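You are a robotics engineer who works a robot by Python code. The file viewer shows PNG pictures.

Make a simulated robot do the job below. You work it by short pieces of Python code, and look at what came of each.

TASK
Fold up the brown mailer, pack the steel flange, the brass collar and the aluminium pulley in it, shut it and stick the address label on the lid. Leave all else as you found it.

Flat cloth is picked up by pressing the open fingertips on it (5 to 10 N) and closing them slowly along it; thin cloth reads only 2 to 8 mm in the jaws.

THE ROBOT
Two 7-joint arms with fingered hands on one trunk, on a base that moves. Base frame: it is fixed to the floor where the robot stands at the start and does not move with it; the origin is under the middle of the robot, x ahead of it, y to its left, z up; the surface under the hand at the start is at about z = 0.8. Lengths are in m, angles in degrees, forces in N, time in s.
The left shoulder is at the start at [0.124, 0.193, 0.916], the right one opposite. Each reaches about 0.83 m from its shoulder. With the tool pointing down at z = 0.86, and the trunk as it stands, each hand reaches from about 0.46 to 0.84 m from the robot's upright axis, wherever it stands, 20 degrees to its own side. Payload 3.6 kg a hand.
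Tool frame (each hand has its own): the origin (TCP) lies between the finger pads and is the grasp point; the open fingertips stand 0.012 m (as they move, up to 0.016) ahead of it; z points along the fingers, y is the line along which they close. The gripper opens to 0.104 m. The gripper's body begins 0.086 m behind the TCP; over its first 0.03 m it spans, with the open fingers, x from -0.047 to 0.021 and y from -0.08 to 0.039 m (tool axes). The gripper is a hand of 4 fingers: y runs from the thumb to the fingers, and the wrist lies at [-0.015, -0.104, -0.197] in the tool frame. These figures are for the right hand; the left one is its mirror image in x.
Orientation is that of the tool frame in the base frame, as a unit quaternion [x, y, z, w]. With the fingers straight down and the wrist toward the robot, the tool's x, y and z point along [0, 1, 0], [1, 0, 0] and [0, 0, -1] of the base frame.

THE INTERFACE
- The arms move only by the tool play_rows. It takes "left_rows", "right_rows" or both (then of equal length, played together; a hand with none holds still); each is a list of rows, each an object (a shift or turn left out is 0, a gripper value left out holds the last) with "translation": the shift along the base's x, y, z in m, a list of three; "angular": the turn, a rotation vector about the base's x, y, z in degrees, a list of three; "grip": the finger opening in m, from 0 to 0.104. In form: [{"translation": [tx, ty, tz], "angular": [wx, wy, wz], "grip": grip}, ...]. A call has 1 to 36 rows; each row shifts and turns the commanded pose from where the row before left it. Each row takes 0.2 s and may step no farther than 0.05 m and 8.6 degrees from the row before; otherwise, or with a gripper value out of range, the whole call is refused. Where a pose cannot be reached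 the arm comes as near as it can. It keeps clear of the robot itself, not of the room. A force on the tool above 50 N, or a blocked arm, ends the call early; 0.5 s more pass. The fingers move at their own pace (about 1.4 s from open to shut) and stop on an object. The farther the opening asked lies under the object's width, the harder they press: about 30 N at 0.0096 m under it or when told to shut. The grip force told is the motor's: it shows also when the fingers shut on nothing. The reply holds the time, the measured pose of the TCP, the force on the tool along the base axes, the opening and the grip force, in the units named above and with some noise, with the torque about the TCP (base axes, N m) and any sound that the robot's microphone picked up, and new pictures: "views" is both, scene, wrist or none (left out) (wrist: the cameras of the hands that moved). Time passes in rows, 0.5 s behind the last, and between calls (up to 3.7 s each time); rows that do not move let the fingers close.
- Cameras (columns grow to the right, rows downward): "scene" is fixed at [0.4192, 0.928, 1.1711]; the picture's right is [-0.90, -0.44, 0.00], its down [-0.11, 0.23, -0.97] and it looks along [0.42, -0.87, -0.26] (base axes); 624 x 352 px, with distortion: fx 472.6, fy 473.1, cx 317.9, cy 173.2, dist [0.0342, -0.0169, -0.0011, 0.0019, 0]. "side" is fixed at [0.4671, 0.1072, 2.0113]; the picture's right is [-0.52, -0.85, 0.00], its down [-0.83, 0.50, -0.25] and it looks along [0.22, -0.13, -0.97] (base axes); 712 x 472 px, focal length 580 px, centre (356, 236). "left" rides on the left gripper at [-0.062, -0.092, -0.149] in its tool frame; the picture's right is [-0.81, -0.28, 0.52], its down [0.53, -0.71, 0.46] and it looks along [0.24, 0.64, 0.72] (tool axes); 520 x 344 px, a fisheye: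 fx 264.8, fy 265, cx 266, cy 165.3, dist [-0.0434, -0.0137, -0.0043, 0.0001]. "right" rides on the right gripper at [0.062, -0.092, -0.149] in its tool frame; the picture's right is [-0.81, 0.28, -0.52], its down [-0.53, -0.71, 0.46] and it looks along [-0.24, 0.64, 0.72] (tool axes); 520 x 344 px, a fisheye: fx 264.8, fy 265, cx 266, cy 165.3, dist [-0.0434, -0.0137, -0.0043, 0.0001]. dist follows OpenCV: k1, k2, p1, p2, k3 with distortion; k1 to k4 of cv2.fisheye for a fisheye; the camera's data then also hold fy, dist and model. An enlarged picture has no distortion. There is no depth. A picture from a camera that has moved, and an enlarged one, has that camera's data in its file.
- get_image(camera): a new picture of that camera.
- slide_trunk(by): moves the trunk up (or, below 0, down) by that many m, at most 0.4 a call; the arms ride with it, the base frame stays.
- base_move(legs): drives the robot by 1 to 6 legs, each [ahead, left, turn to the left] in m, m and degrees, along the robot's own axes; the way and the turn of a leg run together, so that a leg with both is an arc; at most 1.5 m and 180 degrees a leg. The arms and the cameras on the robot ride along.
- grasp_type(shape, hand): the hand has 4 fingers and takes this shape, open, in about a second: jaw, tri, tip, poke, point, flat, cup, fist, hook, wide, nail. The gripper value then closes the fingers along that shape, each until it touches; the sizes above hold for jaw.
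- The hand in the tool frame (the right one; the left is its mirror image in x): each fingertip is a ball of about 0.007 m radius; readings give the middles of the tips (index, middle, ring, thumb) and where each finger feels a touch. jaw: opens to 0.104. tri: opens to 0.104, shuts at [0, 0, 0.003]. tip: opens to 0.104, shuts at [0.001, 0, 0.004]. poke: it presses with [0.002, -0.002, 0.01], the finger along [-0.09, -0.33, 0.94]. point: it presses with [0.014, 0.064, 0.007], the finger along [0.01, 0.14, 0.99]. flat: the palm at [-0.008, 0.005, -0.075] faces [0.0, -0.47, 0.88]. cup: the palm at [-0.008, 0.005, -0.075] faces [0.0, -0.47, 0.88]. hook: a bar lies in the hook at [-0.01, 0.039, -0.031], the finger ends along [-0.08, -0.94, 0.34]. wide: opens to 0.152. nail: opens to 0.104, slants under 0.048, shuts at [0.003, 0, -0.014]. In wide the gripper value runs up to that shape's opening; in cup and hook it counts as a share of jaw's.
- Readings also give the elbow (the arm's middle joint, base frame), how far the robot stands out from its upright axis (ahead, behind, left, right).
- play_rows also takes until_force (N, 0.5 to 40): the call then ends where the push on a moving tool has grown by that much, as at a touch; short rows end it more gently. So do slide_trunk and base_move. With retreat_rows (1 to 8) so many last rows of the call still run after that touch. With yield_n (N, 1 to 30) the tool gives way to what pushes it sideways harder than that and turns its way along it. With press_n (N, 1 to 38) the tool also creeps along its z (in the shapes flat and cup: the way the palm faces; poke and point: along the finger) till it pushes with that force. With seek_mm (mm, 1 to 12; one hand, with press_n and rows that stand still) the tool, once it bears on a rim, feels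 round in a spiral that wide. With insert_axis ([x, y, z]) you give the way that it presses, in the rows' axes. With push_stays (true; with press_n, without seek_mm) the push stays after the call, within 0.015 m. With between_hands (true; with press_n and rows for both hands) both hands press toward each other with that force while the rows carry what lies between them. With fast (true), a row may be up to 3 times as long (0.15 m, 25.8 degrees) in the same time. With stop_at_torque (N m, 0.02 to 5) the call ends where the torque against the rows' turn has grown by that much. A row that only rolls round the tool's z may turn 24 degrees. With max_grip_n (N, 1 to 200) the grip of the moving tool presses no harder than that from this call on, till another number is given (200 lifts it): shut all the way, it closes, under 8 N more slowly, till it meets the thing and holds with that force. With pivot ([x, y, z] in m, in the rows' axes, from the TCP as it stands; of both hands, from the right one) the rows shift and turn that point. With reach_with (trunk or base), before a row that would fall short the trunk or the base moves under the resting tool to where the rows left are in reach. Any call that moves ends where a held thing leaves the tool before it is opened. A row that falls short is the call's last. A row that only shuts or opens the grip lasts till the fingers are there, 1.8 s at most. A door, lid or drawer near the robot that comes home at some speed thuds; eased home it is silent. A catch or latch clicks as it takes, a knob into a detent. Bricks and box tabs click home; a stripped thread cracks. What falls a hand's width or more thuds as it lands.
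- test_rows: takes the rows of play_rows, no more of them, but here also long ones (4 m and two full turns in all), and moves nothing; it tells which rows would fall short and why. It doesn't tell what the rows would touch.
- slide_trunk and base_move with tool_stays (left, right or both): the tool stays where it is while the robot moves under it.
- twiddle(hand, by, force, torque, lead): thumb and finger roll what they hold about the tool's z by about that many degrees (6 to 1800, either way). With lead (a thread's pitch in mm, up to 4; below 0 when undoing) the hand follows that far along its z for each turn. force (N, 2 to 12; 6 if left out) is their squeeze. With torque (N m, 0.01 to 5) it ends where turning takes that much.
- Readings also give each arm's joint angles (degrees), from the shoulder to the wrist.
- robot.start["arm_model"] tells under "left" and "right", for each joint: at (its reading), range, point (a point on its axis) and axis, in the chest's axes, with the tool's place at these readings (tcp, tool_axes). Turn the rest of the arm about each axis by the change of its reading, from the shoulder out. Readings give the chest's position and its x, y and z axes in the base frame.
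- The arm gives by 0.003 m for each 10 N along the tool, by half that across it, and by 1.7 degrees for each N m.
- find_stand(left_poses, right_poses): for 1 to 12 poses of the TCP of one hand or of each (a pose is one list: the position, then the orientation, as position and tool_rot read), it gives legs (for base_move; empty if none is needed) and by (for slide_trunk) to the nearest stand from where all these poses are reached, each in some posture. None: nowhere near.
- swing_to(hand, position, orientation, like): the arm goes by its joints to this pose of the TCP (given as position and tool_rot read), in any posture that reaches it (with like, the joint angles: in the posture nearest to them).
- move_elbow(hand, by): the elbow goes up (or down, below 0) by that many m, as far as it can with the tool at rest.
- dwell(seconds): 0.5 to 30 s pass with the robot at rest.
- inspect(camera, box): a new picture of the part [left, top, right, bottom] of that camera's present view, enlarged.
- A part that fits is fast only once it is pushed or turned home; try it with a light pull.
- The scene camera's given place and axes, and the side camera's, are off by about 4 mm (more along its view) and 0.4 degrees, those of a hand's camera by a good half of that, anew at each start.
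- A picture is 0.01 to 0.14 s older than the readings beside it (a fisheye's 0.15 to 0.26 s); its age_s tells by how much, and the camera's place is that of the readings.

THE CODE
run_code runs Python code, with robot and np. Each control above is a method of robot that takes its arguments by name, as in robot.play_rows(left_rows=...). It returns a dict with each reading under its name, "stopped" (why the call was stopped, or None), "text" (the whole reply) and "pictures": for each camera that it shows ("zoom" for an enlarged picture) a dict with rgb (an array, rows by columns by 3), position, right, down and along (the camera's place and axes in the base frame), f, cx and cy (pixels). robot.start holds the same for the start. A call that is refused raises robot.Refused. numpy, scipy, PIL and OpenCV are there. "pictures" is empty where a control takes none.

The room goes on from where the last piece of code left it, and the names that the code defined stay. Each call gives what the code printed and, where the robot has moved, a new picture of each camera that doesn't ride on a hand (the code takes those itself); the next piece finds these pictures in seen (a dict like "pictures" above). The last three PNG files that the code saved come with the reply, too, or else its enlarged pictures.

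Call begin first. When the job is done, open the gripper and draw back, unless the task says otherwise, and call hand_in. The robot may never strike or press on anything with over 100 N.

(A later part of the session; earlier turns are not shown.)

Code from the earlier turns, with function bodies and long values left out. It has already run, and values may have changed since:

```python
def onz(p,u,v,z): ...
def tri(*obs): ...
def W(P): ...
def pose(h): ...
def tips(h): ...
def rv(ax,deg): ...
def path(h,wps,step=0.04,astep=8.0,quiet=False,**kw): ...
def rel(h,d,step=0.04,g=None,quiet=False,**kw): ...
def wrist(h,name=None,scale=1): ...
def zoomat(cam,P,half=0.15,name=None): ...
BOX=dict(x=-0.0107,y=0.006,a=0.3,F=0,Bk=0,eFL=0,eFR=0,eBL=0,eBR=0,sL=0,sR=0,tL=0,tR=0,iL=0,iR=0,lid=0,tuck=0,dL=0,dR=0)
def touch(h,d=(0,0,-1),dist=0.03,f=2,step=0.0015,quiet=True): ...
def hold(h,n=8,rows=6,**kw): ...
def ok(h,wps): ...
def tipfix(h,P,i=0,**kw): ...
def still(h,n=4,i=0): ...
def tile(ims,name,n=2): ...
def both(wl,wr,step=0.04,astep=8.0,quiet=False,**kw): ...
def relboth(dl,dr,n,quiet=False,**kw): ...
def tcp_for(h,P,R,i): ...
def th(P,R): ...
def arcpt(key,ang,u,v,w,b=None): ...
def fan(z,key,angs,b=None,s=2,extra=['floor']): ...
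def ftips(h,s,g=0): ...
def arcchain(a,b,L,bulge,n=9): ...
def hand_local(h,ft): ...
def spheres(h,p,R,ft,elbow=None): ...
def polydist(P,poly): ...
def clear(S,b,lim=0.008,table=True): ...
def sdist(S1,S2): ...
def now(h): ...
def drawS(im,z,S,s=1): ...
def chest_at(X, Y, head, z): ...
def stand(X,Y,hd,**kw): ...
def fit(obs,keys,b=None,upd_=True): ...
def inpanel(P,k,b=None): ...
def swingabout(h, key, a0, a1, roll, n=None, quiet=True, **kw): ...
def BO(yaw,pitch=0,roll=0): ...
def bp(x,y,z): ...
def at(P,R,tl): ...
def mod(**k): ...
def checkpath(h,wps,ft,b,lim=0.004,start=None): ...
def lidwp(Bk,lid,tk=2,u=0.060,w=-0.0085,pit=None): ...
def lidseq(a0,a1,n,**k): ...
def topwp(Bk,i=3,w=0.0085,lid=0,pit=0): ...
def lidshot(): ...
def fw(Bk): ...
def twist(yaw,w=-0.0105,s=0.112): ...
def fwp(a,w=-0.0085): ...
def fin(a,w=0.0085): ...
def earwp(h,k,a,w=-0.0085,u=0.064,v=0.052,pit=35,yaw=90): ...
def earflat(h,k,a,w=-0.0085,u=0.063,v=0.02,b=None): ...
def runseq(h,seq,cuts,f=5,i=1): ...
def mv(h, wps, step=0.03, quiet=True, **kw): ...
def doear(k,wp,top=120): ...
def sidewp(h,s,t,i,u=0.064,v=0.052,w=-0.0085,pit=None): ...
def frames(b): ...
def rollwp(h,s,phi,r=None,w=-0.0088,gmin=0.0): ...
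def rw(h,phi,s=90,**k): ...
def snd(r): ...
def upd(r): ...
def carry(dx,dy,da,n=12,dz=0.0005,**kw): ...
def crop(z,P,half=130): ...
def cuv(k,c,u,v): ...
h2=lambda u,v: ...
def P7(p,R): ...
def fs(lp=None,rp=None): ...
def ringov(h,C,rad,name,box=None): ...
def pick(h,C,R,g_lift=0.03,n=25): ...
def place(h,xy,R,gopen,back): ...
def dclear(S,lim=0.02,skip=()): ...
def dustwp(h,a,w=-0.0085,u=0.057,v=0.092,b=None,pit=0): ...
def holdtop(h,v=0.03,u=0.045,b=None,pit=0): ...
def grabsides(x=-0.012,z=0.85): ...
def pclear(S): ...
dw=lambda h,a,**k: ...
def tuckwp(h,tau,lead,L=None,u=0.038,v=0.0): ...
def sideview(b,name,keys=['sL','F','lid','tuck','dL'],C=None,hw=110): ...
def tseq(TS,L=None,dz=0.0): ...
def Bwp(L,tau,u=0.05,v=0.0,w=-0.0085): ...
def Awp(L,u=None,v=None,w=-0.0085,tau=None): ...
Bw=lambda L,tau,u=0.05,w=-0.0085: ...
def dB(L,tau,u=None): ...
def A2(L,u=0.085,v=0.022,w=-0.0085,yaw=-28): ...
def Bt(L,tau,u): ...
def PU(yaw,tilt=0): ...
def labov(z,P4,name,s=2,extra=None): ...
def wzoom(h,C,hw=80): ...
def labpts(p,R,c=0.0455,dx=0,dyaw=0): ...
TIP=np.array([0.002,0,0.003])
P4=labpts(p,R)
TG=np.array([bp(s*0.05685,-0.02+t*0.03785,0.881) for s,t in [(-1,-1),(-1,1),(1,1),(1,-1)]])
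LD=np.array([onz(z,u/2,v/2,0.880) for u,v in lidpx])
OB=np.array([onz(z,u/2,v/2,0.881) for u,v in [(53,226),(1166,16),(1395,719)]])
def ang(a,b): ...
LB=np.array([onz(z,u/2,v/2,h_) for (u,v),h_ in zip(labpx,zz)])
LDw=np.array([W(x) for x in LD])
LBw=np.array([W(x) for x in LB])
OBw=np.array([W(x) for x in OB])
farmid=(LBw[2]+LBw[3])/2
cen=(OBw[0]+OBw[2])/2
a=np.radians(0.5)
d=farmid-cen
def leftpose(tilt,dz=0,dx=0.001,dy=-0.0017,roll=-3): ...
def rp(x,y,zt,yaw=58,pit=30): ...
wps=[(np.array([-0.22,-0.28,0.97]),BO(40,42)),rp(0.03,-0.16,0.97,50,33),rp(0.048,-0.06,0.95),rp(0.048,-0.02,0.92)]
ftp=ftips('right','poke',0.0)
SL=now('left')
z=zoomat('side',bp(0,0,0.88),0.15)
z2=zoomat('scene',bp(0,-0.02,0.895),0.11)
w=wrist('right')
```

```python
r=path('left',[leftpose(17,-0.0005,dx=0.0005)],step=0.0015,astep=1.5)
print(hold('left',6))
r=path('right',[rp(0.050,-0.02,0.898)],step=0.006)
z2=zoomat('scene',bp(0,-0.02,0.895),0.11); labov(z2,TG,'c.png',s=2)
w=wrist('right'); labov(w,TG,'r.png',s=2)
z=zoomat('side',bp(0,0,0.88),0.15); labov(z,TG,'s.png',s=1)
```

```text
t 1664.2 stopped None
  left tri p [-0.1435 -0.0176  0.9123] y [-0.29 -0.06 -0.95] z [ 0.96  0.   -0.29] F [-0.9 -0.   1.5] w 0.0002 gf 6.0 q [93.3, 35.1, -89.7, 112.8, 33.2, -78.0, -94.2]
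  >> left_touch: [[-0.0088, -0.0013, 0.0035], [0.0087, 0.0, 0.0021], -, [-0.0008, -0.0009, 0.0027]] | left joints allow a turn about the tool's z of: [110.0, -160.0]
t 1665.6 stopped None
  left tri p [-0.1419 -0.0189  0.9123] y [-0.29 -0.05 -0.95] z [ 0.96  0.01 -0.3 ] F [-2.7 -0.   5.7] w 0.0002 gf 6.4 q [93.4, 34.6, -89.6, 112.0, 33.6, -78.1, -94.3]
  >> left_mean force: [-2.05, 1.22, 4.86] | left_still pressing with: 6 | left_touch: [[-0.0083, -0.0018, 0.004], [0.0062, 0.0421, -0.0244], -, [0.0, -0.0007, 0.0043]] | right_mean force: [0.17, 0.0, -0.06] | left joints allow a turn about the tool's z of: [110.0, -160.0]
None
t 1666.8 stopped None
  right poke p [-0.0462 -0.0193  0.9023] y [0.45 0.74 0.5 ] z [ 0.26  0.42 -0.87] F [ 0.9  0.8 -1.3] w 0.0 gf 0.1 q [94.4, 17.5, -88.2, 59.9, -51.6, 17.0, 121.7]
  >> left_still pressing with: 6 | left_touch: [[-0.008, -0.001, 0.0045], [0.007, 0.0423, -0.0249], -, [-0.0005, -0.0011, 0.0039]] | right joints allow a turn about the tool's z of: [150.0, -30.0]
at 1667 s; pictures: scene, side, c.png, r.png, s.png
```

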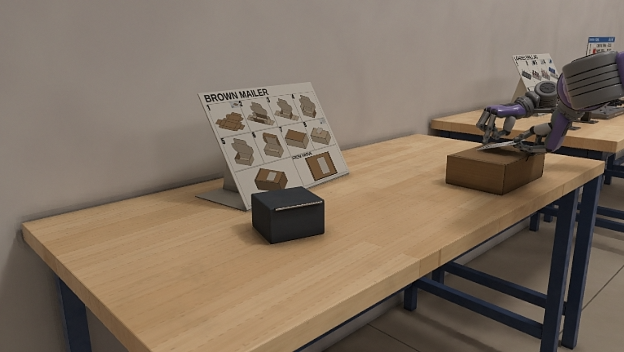

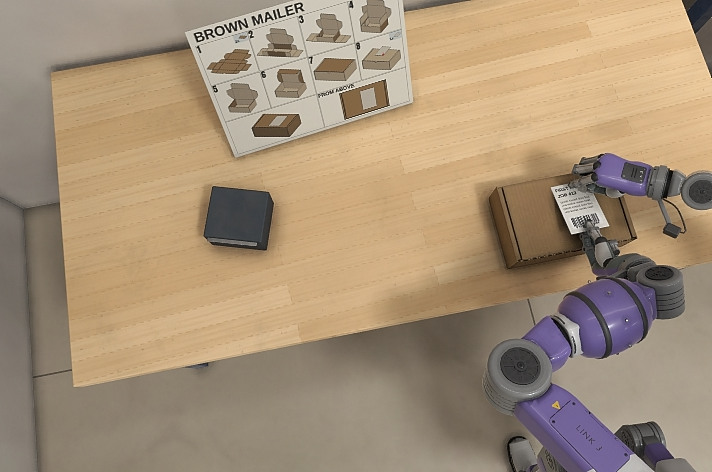

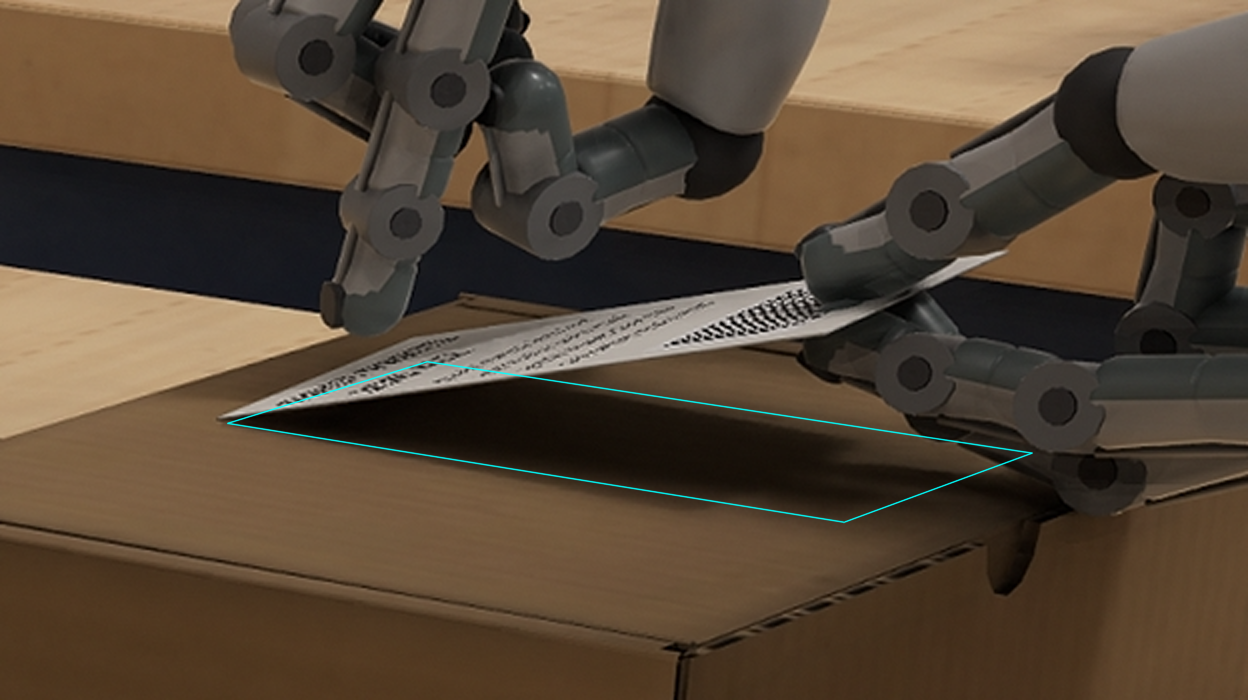

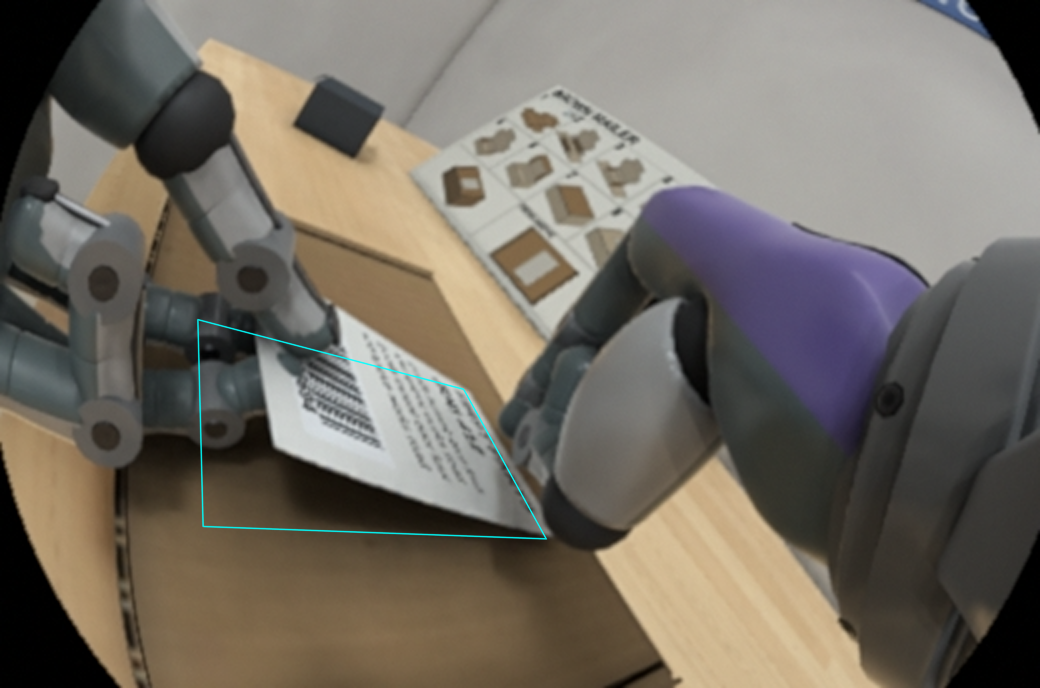

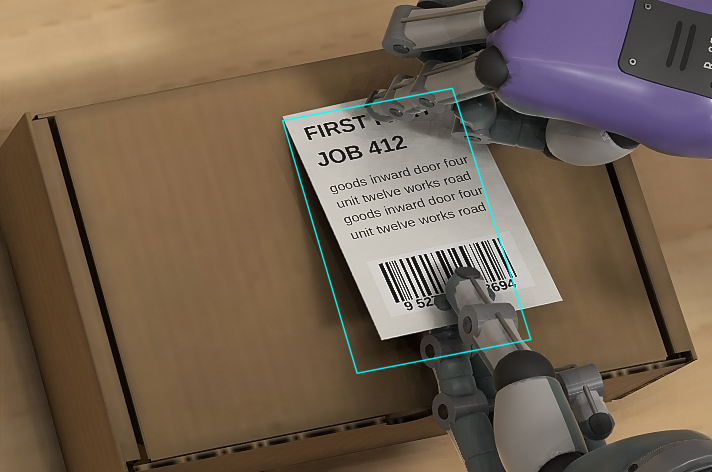

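```python
r=path('left',[leftpose(19,0.0,dx=0.0),leftpose(21,-0.0003,dx=0.0)],step=0.002,astep=1.0)
r=robot.play_rows(left_rows=[{}]*4); upd(r); print(r['text'][:900])
z2=zoomat('scene',bp(0,-0.02,0.895),0.11); labov(z2,TG,'c.png',s=2)
z=zoomat('side',bp(0,0,0.88),0.15); labov(z,TG,'s.png',s=2)
```

```text
t 1667.9 stopped None
  left tri p [-0.1375 -0.0197  0.916 ] y [-0.35 -0.05 -0.94] z [ 0.94  0.01 -0.35] F [ 0.7  0.4 -0.6] w 0.0002 gf 5.9 q [95.0, 34.1, -88.2, 110.3, 39.2, -78.8, -97.1]
  >> left_touch: [[-0.0078, -0.0009, 0.0036], [0.0093, 0.0001, 0.0031], -, [-0.0012, -0.0002, 0.004]] | left joints allow a turn about the tool's z of: [120.0, -160.0]
t: 1668.8
left_position: [0.4887, -0.4395, 0.9161]
left_tool_rot: [-0.488, 0.66, -0.475, 0.317]
left_contact_force: [-0.3, -0.6, -0.4]
left_mean force: [0.07, 0.03, 0.13]
left_torque: [0.02, 0.0, -0.03]
left_grip_width: 0.0002
left_grip_force: 6.3
left_shape: tri
left_fingertips: [[-0.0091, 0.0036, 0.0039], [0.009, 0.0055, 0.0033], [0.0254, -0.0043, -0.0665], [-0.0004, -0.0059, 0.0038]]
left_touch: [[-0.0079, -0.0011, 0.0034], [0.0095, -0.0002, 0.0033], -, [-0.0008, -0.0015, 0.0035]]
left_joint angles: [95.0, 34.1, -88.2, 110.3, 39.1, -78.8, -97.0]
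left_elbow: [0.3537, -0.1115, 1.1099]
right_position: [0.5753, -0.4713, 0.9012]
right_tool_rot: [0.422, 0.869, 0.231, 0.113]
right_contact_force: [0.1, 0.1, 0.1]
right_mean force: [0.22, -0.2, 0.02]
right_torque: [-0.02, -0.01, -0.01]
right_grip_width: 0.0
right_grip_force: 0.2
right_shape: poke
right_fingertips: [[0.0023, 0.0007, 0.003], [-0.
at 1669 s; pictures: scene, side, c.png, s.png
```

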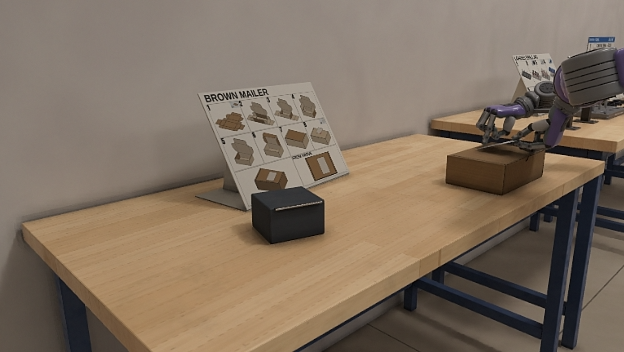

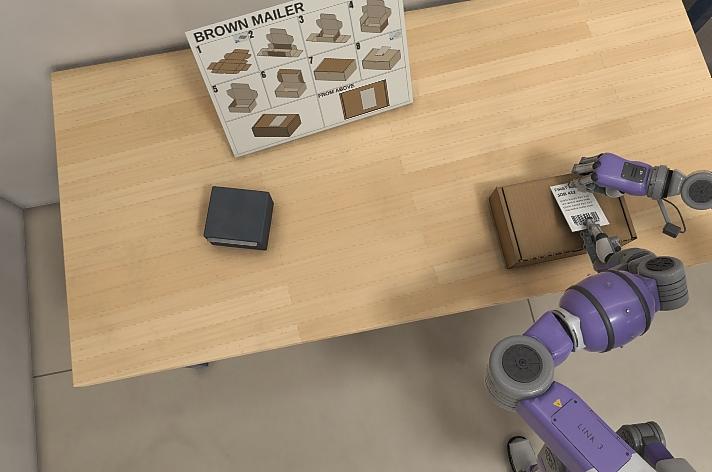

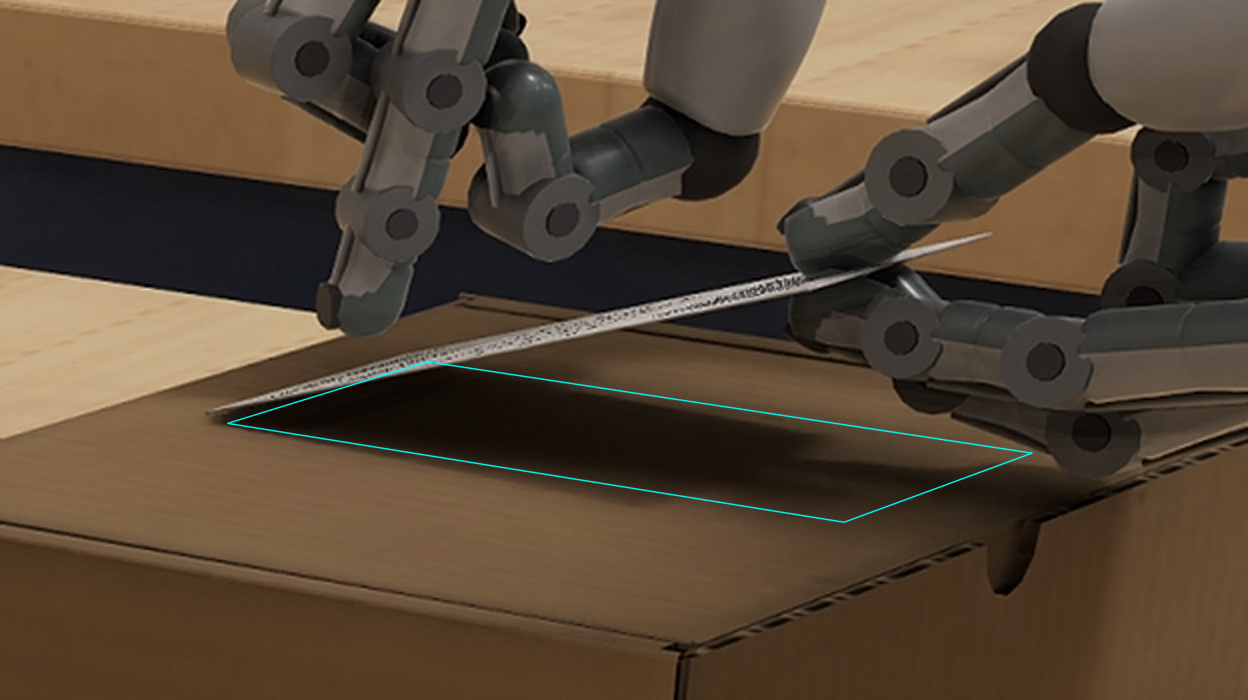

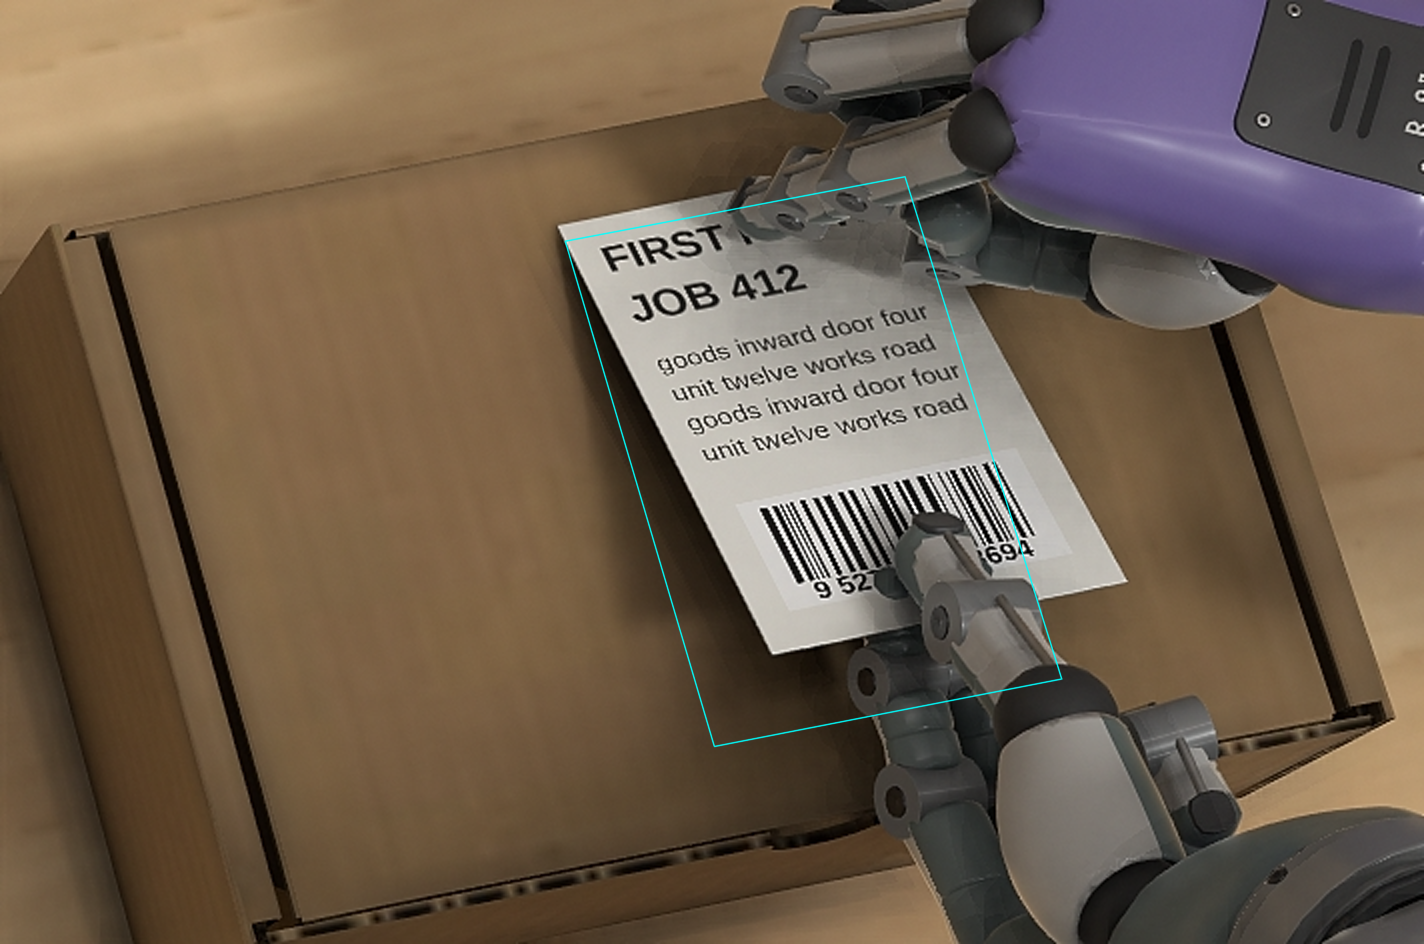

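```python
p,R=pose('left'); P4=labpts(p,R)
A_=W(onz(z,773/2,654/2,P4[0,2]-0.001)); B_=W(onz(z,1128/2,581/2,P4[1,2]-0.001)); C_=W(tri((z,558/2,226/2),(z2,206/2,413/2))[0])
print(A_,B_,C_, ang(A_,C_), ang(B_,A_)-90, TG[3])
r=rel('left',(-0.002,0,-0.001),step=0.001)
r=path('right',[rp(0.049,-0.02,0.895)],step=0.003)
r=touch('right',(0,0,-1),dist=0.008,f=1.8,step=0.001,quiet=False)
r=robot.play_rows(right_rows=[{}]*4); upd(r); print(r['right_mean force'],r['left_mean force'],r.get('right_touch'),tips('right')[0])
z2=zoomat('scene',bp(0,-0.02,0.895),0.11); labov(z2,TG,'c.png',s=2)
z=zoomat('side',bp(0,0,0.88),0.15); labov(z,TG,'s.png',s=2)
```

```text
[-0.145   0.019   0.9166] [-0.1442 -0.0549  0.92  ] [-0.0383  0.0235  0.8824] 2.4312118177133613 0.6209484444417654 [-0.0409 -0.0534  0.881 ]
t 1669.6 stopped None
  left tri p [-0.1384 -0.018   0.9154] y [-0.35 -0.05 -0.94] z [ 0.94  0.01 -0.35] F [ 0.2  0.2 -1.5] w 0.0002 gf 6.0 q [94.8, 34.2, -88.3, 110.6, 38.9, -78.9, -96.8]
  >> left_touch: [[-0.0084, -0.0006, 0.0043], [0.0086, 0.0012, 0.0035], -, [-0.0012, 0.0002, 0.0041]] | left joints allow a turn about the tool's z of: [120.0, -160.0]
t 1670.5 stopped None
  right poke p [-0.048  -0.0172  0.8979] y [0.45 0.74 0.5 ] z [ 0.27  0.43 -0.86] F [0.6 0.5 0.4] w 0.0 gf 0.0 q [93.7, 17.8, -87.9, 60.8, -51.7, 16.0, 121.3]
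  >> left_touch: [[-0.0092, -0.0001, 0.004], [0.0092, 0.0011, 0.0037], -, [-0.0014, -0.0006, 0.0037]] | right joints allow a turn about the tool's z of: [70.0, -30.0]
t 1672.6 stopped stopped in row 8 (right hand): the force on the tool changed by as much as was asked; the commanded pose now lies on the row's line, as far along as the tool got
  right poke p [-0.0476 -0.0164  0.8942] y [0.45 0.74 0.5 ] z [ 0.27  0.43 -0.86] F [0.7 0.1 2.1] w 0.0 gf 0.1 q [92.6, 17.3, -86.8, 59.6, -51.5, 16.7, 119.7]
  >> left_touch: [[-0.0087, 0.0004, 0.0034], [0.0092, 0.0013, 0.0022], -, [-0.0008, -0.0001, 0.0022]] | right_touch: [[0.0051, -0.0023, 0.0069], -, -, -] | right joints allow a turn about the tool's z of: [70.0, -30.0] | stopped in row 8 (right hand): the force on the tool changed by as much as was asked; the commanded pose now lies on the row's line, as far along as the tool got
[0.3, 0.06, 2.17] [0.02, -0.58, -0.56] [[0.004, -0.0033, 0.0064], None, None, None] [-0.0484 -0.0141  0.8917]
at 1674 s; pictures: scene, side, c.png, s.png
```

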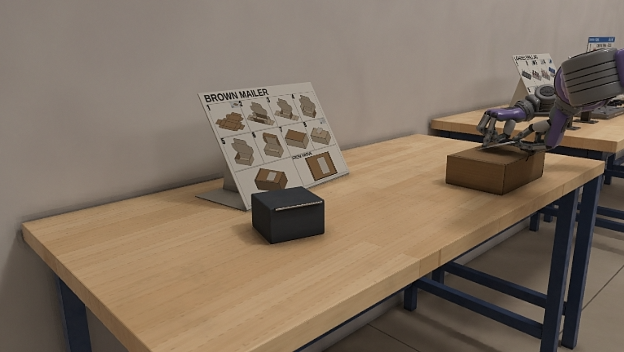

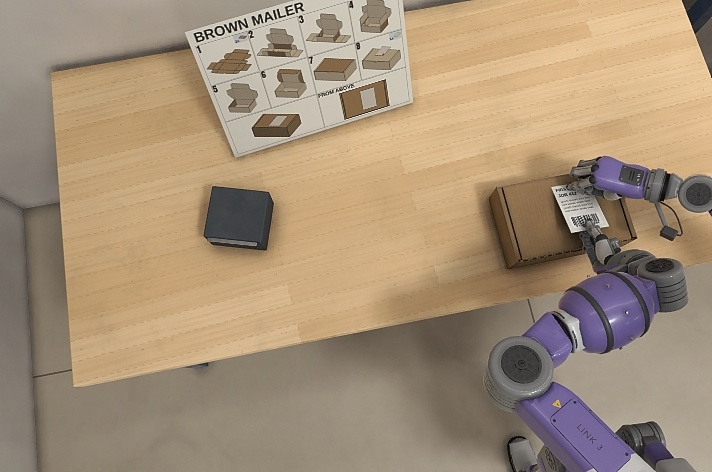

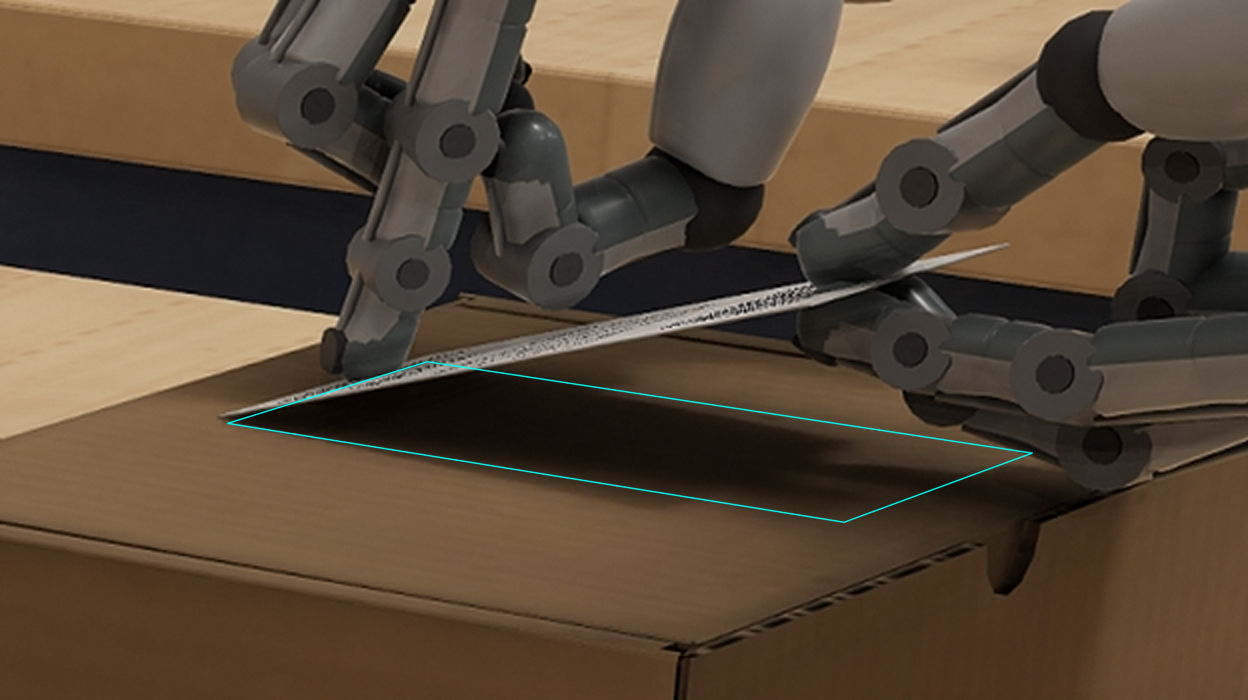

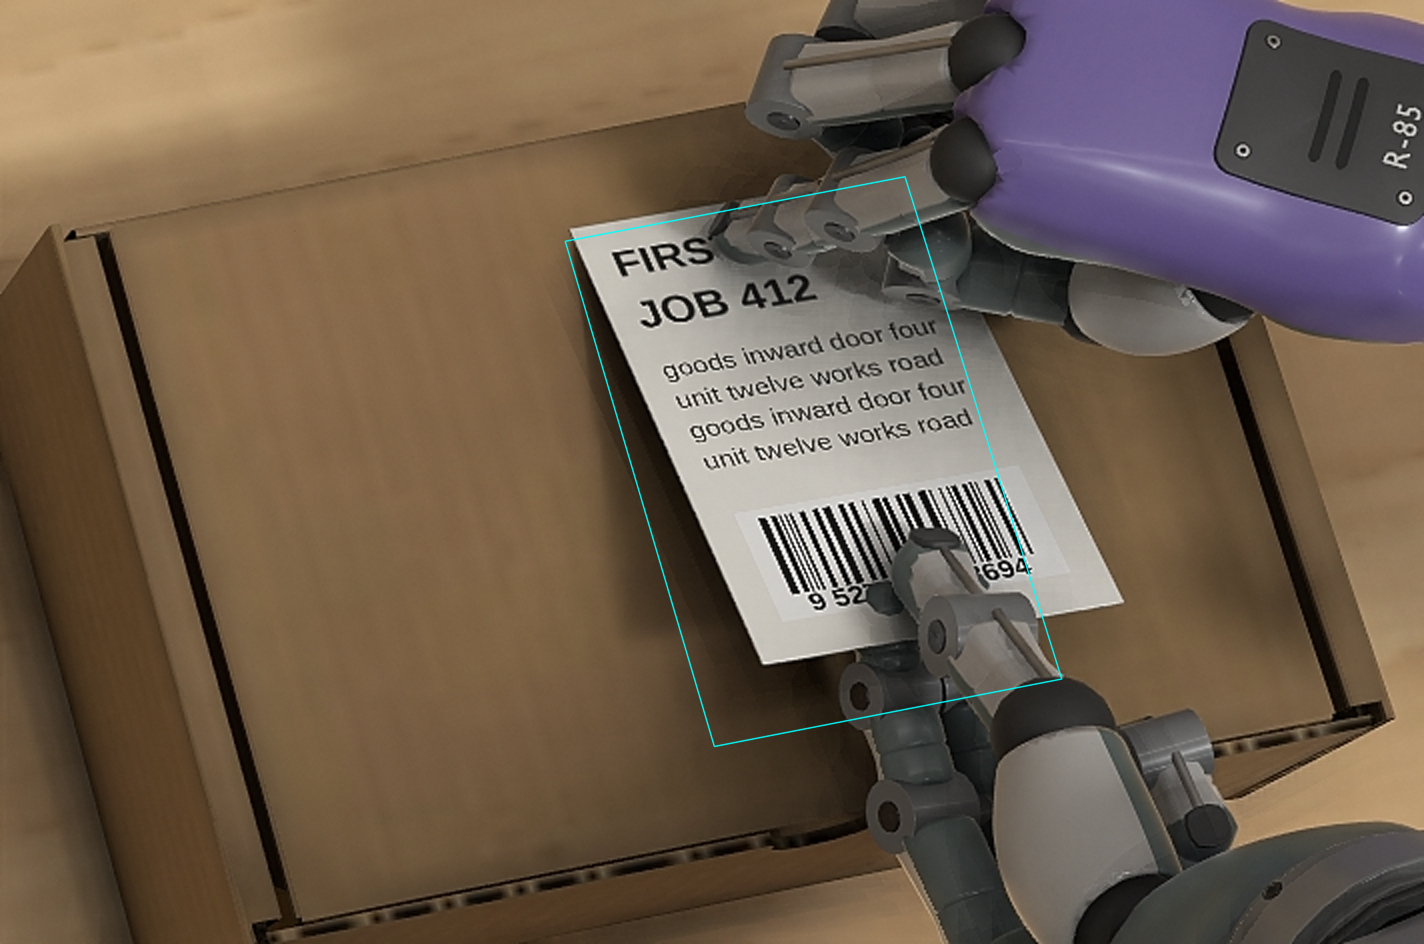

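```python
p,R=pose('left'); P4=labpts(p,R)
A_=W(onz(z,763/2,664/2,P4[0,2])); B_=W(onz(z,1124/2,601/2,P4[1,2]-0.002)); C_=W(tri((z,570/2,229/2),(z2,219/2,417/2))[0])
print(A_,B_,C_, ang(A_,C_), ang(B_,A_)-90, TG)
try:
    r=robot.play_rows(right_rows=[{}]*4,press_n=2.5,push_stays=True,insert_axis=[0,0,-1])
except robot.Refused as e:
    print('refused',e)
    r=robot.play_rows(right_rows=[{}]*4,press_n=2.5,push_stays=True)
upd(r); print(r['stopped'],r.get('right_mean force'),tips('right')[0])
r=robot.play_rows(left_rows=[{'grip':0.006},{},{}]); upd(r)
print(r['stopped'],r['left_grip_width'],r.get('left_mean force'),r.get('right_mean force'),r.get('left_touch'),tips('right')[0])
z2=zoomat('scene',bp(0,-0.02,0.895),0.11); labov(z2,TG,'c.png',s=2)
z=zoomat('side',bp(0,0,0.88),0.15); labov(z,TG,'s.png',s=2)
```

```text
[-0.1467  0.0215  0.9166] [-0.1478 -0.0538  0.918 ] [-0.0392  0.0207  0.8814] -0.46032240486548714 -0.8339776880581411 [[-0.1546 -0.0543  0.881 ]
 [-0.1552  0.0214  0.881 ]
 [-0.0415  0.0223  0.881 ]
 [-0.0409 -0.0534  0.881 ]]
None [0.49, 0.32, 2.48] [-0.0483 -0.0142  0.8917]
None 0.0023 [-0.15, -0.27, -0.43] [0.08, -0.24, 1.72] [None, [0.0088, 0.0022, 0.0029], None, None] [-0.0493 -0.0139  0.8888]
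at 1677 s; pictures: scene, side, c.png, s.png
```

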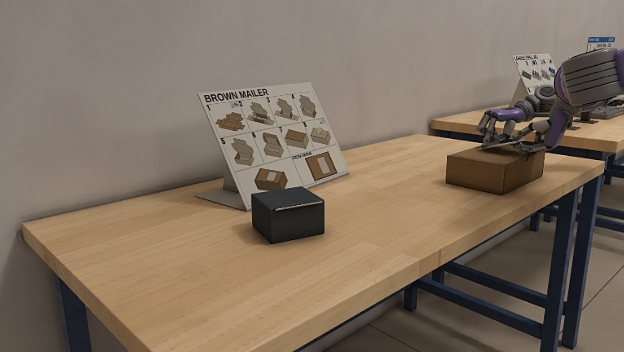

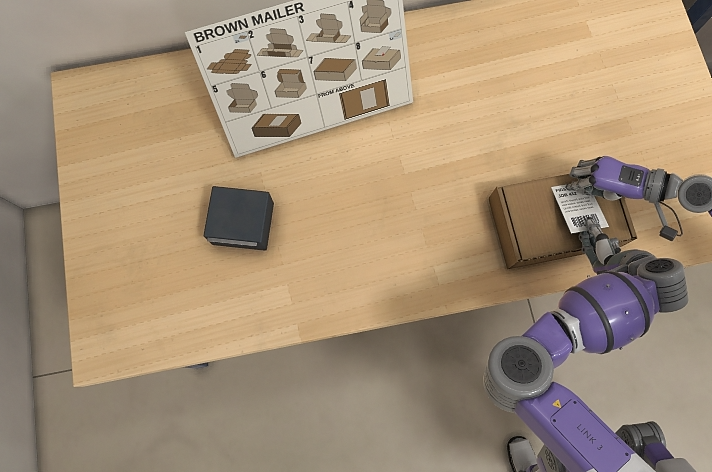

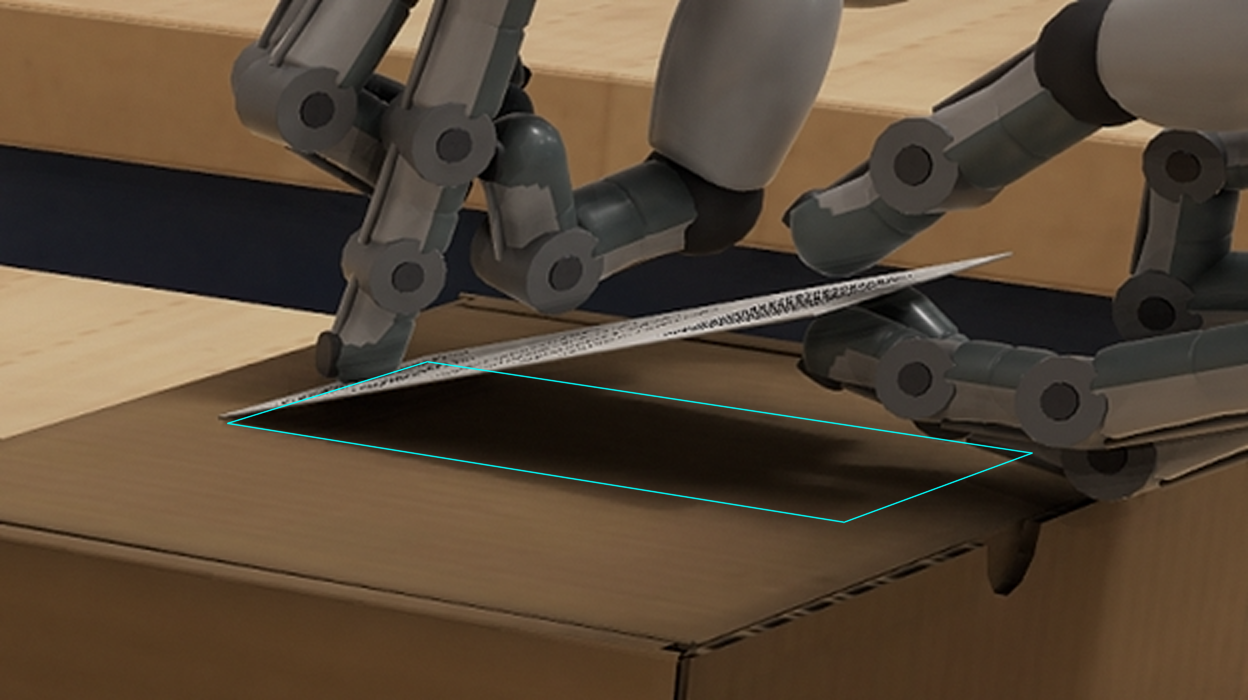

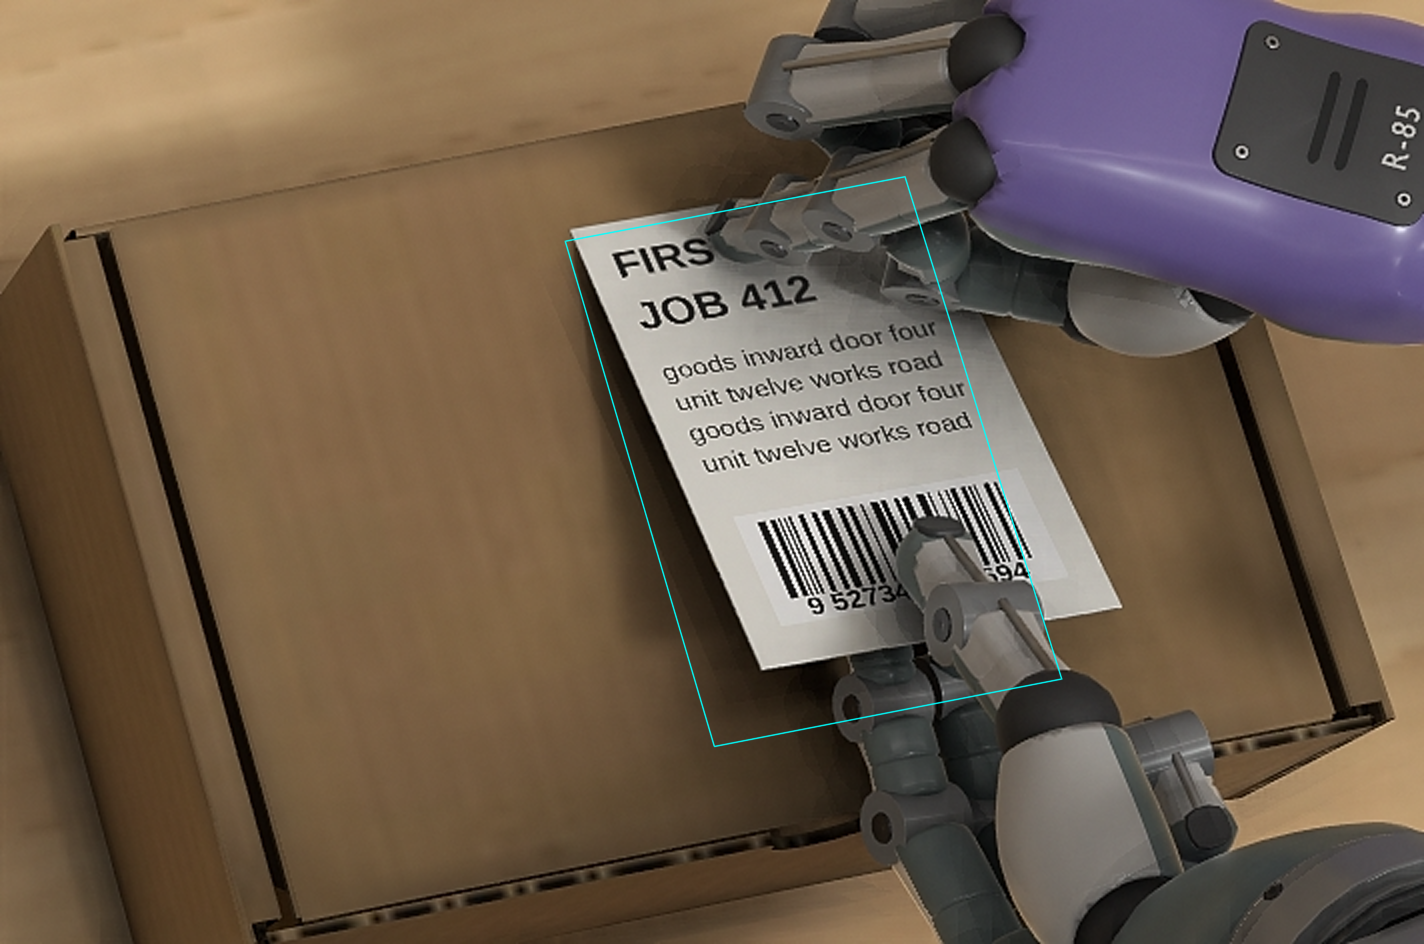

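```python
r=rel('left',(-0.014,0,-0.003),step=0.002)
z2=zoomat('scene',bp(0,-0.02,0.895),0.11); labov(z2,TG,'c0.png',s=1)
r=rel('left',(-0.020,0,-0.002),step=0.002)
r=robot.play_rows(left_rows=[{}]*3); upd(r)
print(r['stopped'],r['left_grip_width'],r.get('left_mean force'),r.get('right_mean force'),r.get('left_touch'),tips('right')[0])
z2=zoomat('scene',bp(0,-0.02,0.895),0.11); labov(z2,TG,'c.png',s=2)
z=zoomat('side',bp(0,0,0.88),0.15); labov(z,TG,'s.png',s=2)
```

```text
t 1678.6 stopped None
  left tri p [-0.1537 -0.0199  0.9122] y [-0.35 -0.05 -0.94] z [ 0.94  0.01 -0.35] F [ 1.1 -0.9  0.6] w 0.0018 gf 0.1 q [93.9, 34.9, -88.8, 113.5, 37.5, -80.1, -94.9]
  >> right_still pressing with: 2.5 | right_touch: [[0.0029, -0.0029, 0.0064], -, -, -] | left joints allow a turn about the tool's z of: [110.0, -160.0]
t 1681.3 stopped None
  left tri p [-0.1748 -0.0191  0.91  ] y [-0.35 -0.05 -0.94] z [ 0.94  0.01 -0.35] F [-0.7 -0.1 -0.3] w 0.0077 gf 0.2 q [92.9, 36.0, -89.5, 117.7, 35.8, -82.2, -92.5]
  >> right_still pressing with: 2.5 | right_touch: [[0.0023, -0.0003, 0.0087], -, -, -] | left joints allow a turn about the tool's z of: [110.0, -160.0]
None 0.0077 [0.17, -0.15, -0.12] [-0.08, -0.19, 2.21] None [-0.0493 -0.0137  0.8883]
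at 1682 s; pictures: scene, side, c0.png, c.png, s.png
```

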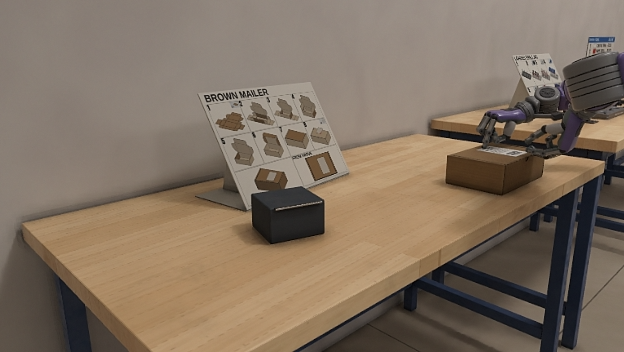

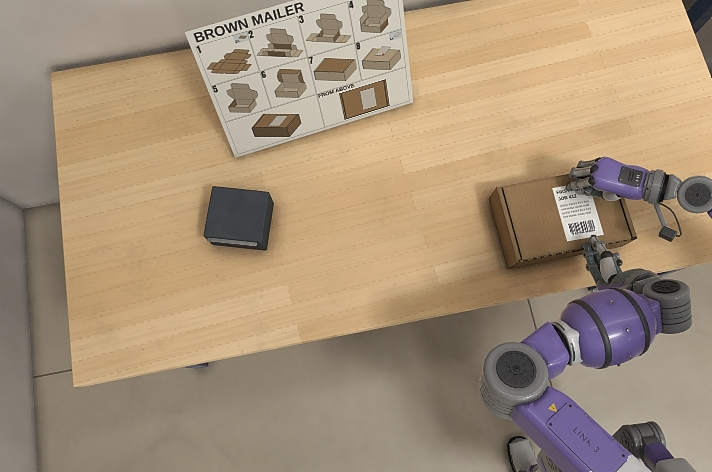

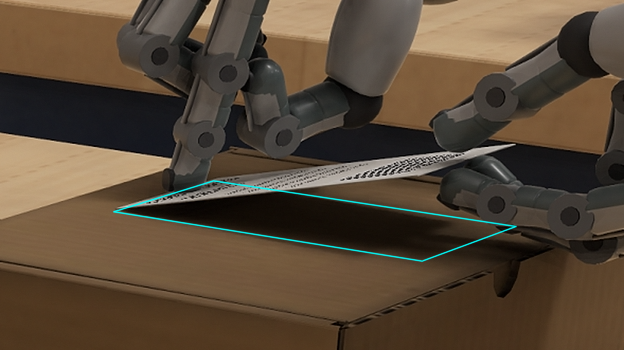

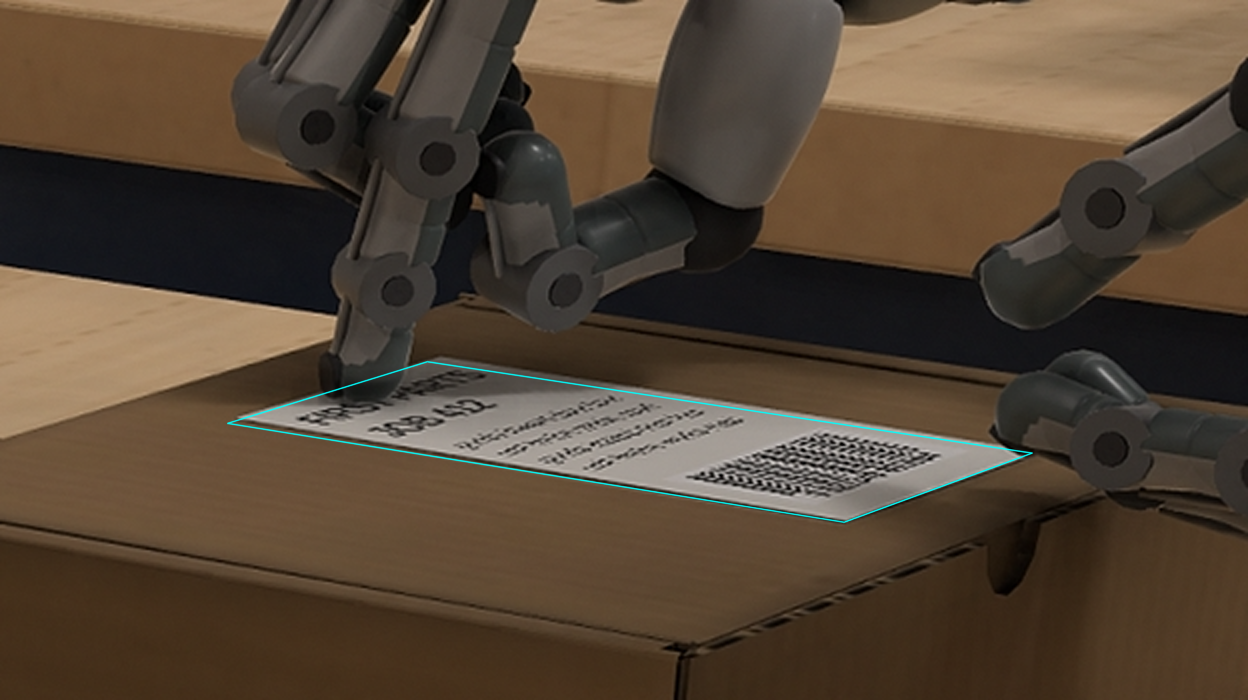

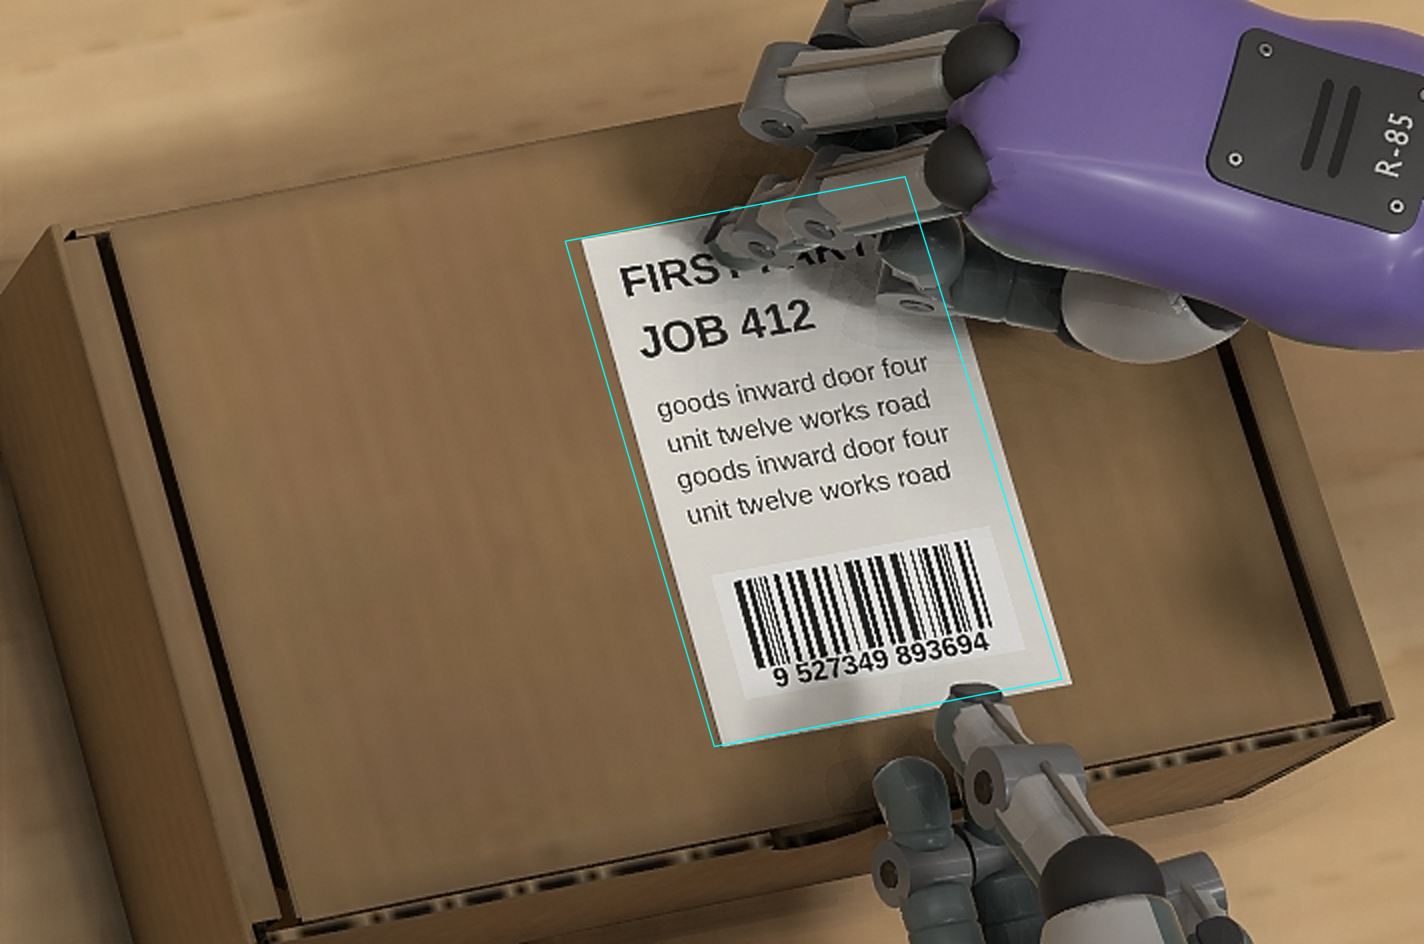

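```python
wl=[(np.array([-0.205,-0.01,0.935]),PU(0,15)),(np.array([-0.23,0.10,0.99]),PU(-10,5)),(np.array([-0.27,0.17,1.0]),PU(-15,0))]
print(ok('left',wl))
r=path('left',wl,step=0.02,astep=4)
r=robot.play_rows(right_rows=[{}]*8,press_n=7,insert_axis=[0,0,-1]); upd(r)
print(r['stopped'],r.get('right_mean force'),tips('right')[0]); print([l for l in r['text'].split('\n') if 'ound' in l or 'hear' in l])
z2=zoomat('scene',bp(0,-0.02,0.88),0.13); labov(z2,TG,'c.png',s=2)
z=zoomat('side',bp(0,0,0.88),0.15); labov(z,TG,'s.png',s=2)
```

```text
left hand would fall short: row 3 (row 3: joint 4 at its end (1 is at the shoulder); short by 0.081 m and 8.0 degrees; the last pose is in reach with the trunk moved by 0.05 m; with reach_with the robot looks for a place from which the rows are in reach)
False
t 1684.9 stopped None
  left tri p [-0.228   0.0967  0.9886] y [-0.09  0.01 -1.  ] z [ 0.98 -0.17 -0.09] F [0.1 0.8 0.1] w 0.0081 gf 0.0 q [94.2, 71.6, -91.7, 143.9, 21.9, -66.4, -102.4]
  >> left hand out of reach, approached as far as the arm can: row 10 (row 10: joint 4 at its end (1 is at the shoulder); short by 0.005 m and 1.0 degrees) | right_still pressing with: 2.5 | right_touch: [[0.0029, -0.0077, 0.0057], -, -, -] | left joints allow a turn about the tool's z of: [0.0, -50.0]
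None [-2.12, -1.12, 5.55] [-0.0496 -0.0152  0.8846]
[]
at 1687 s; pictures: scene, side, c.png, s.png
```

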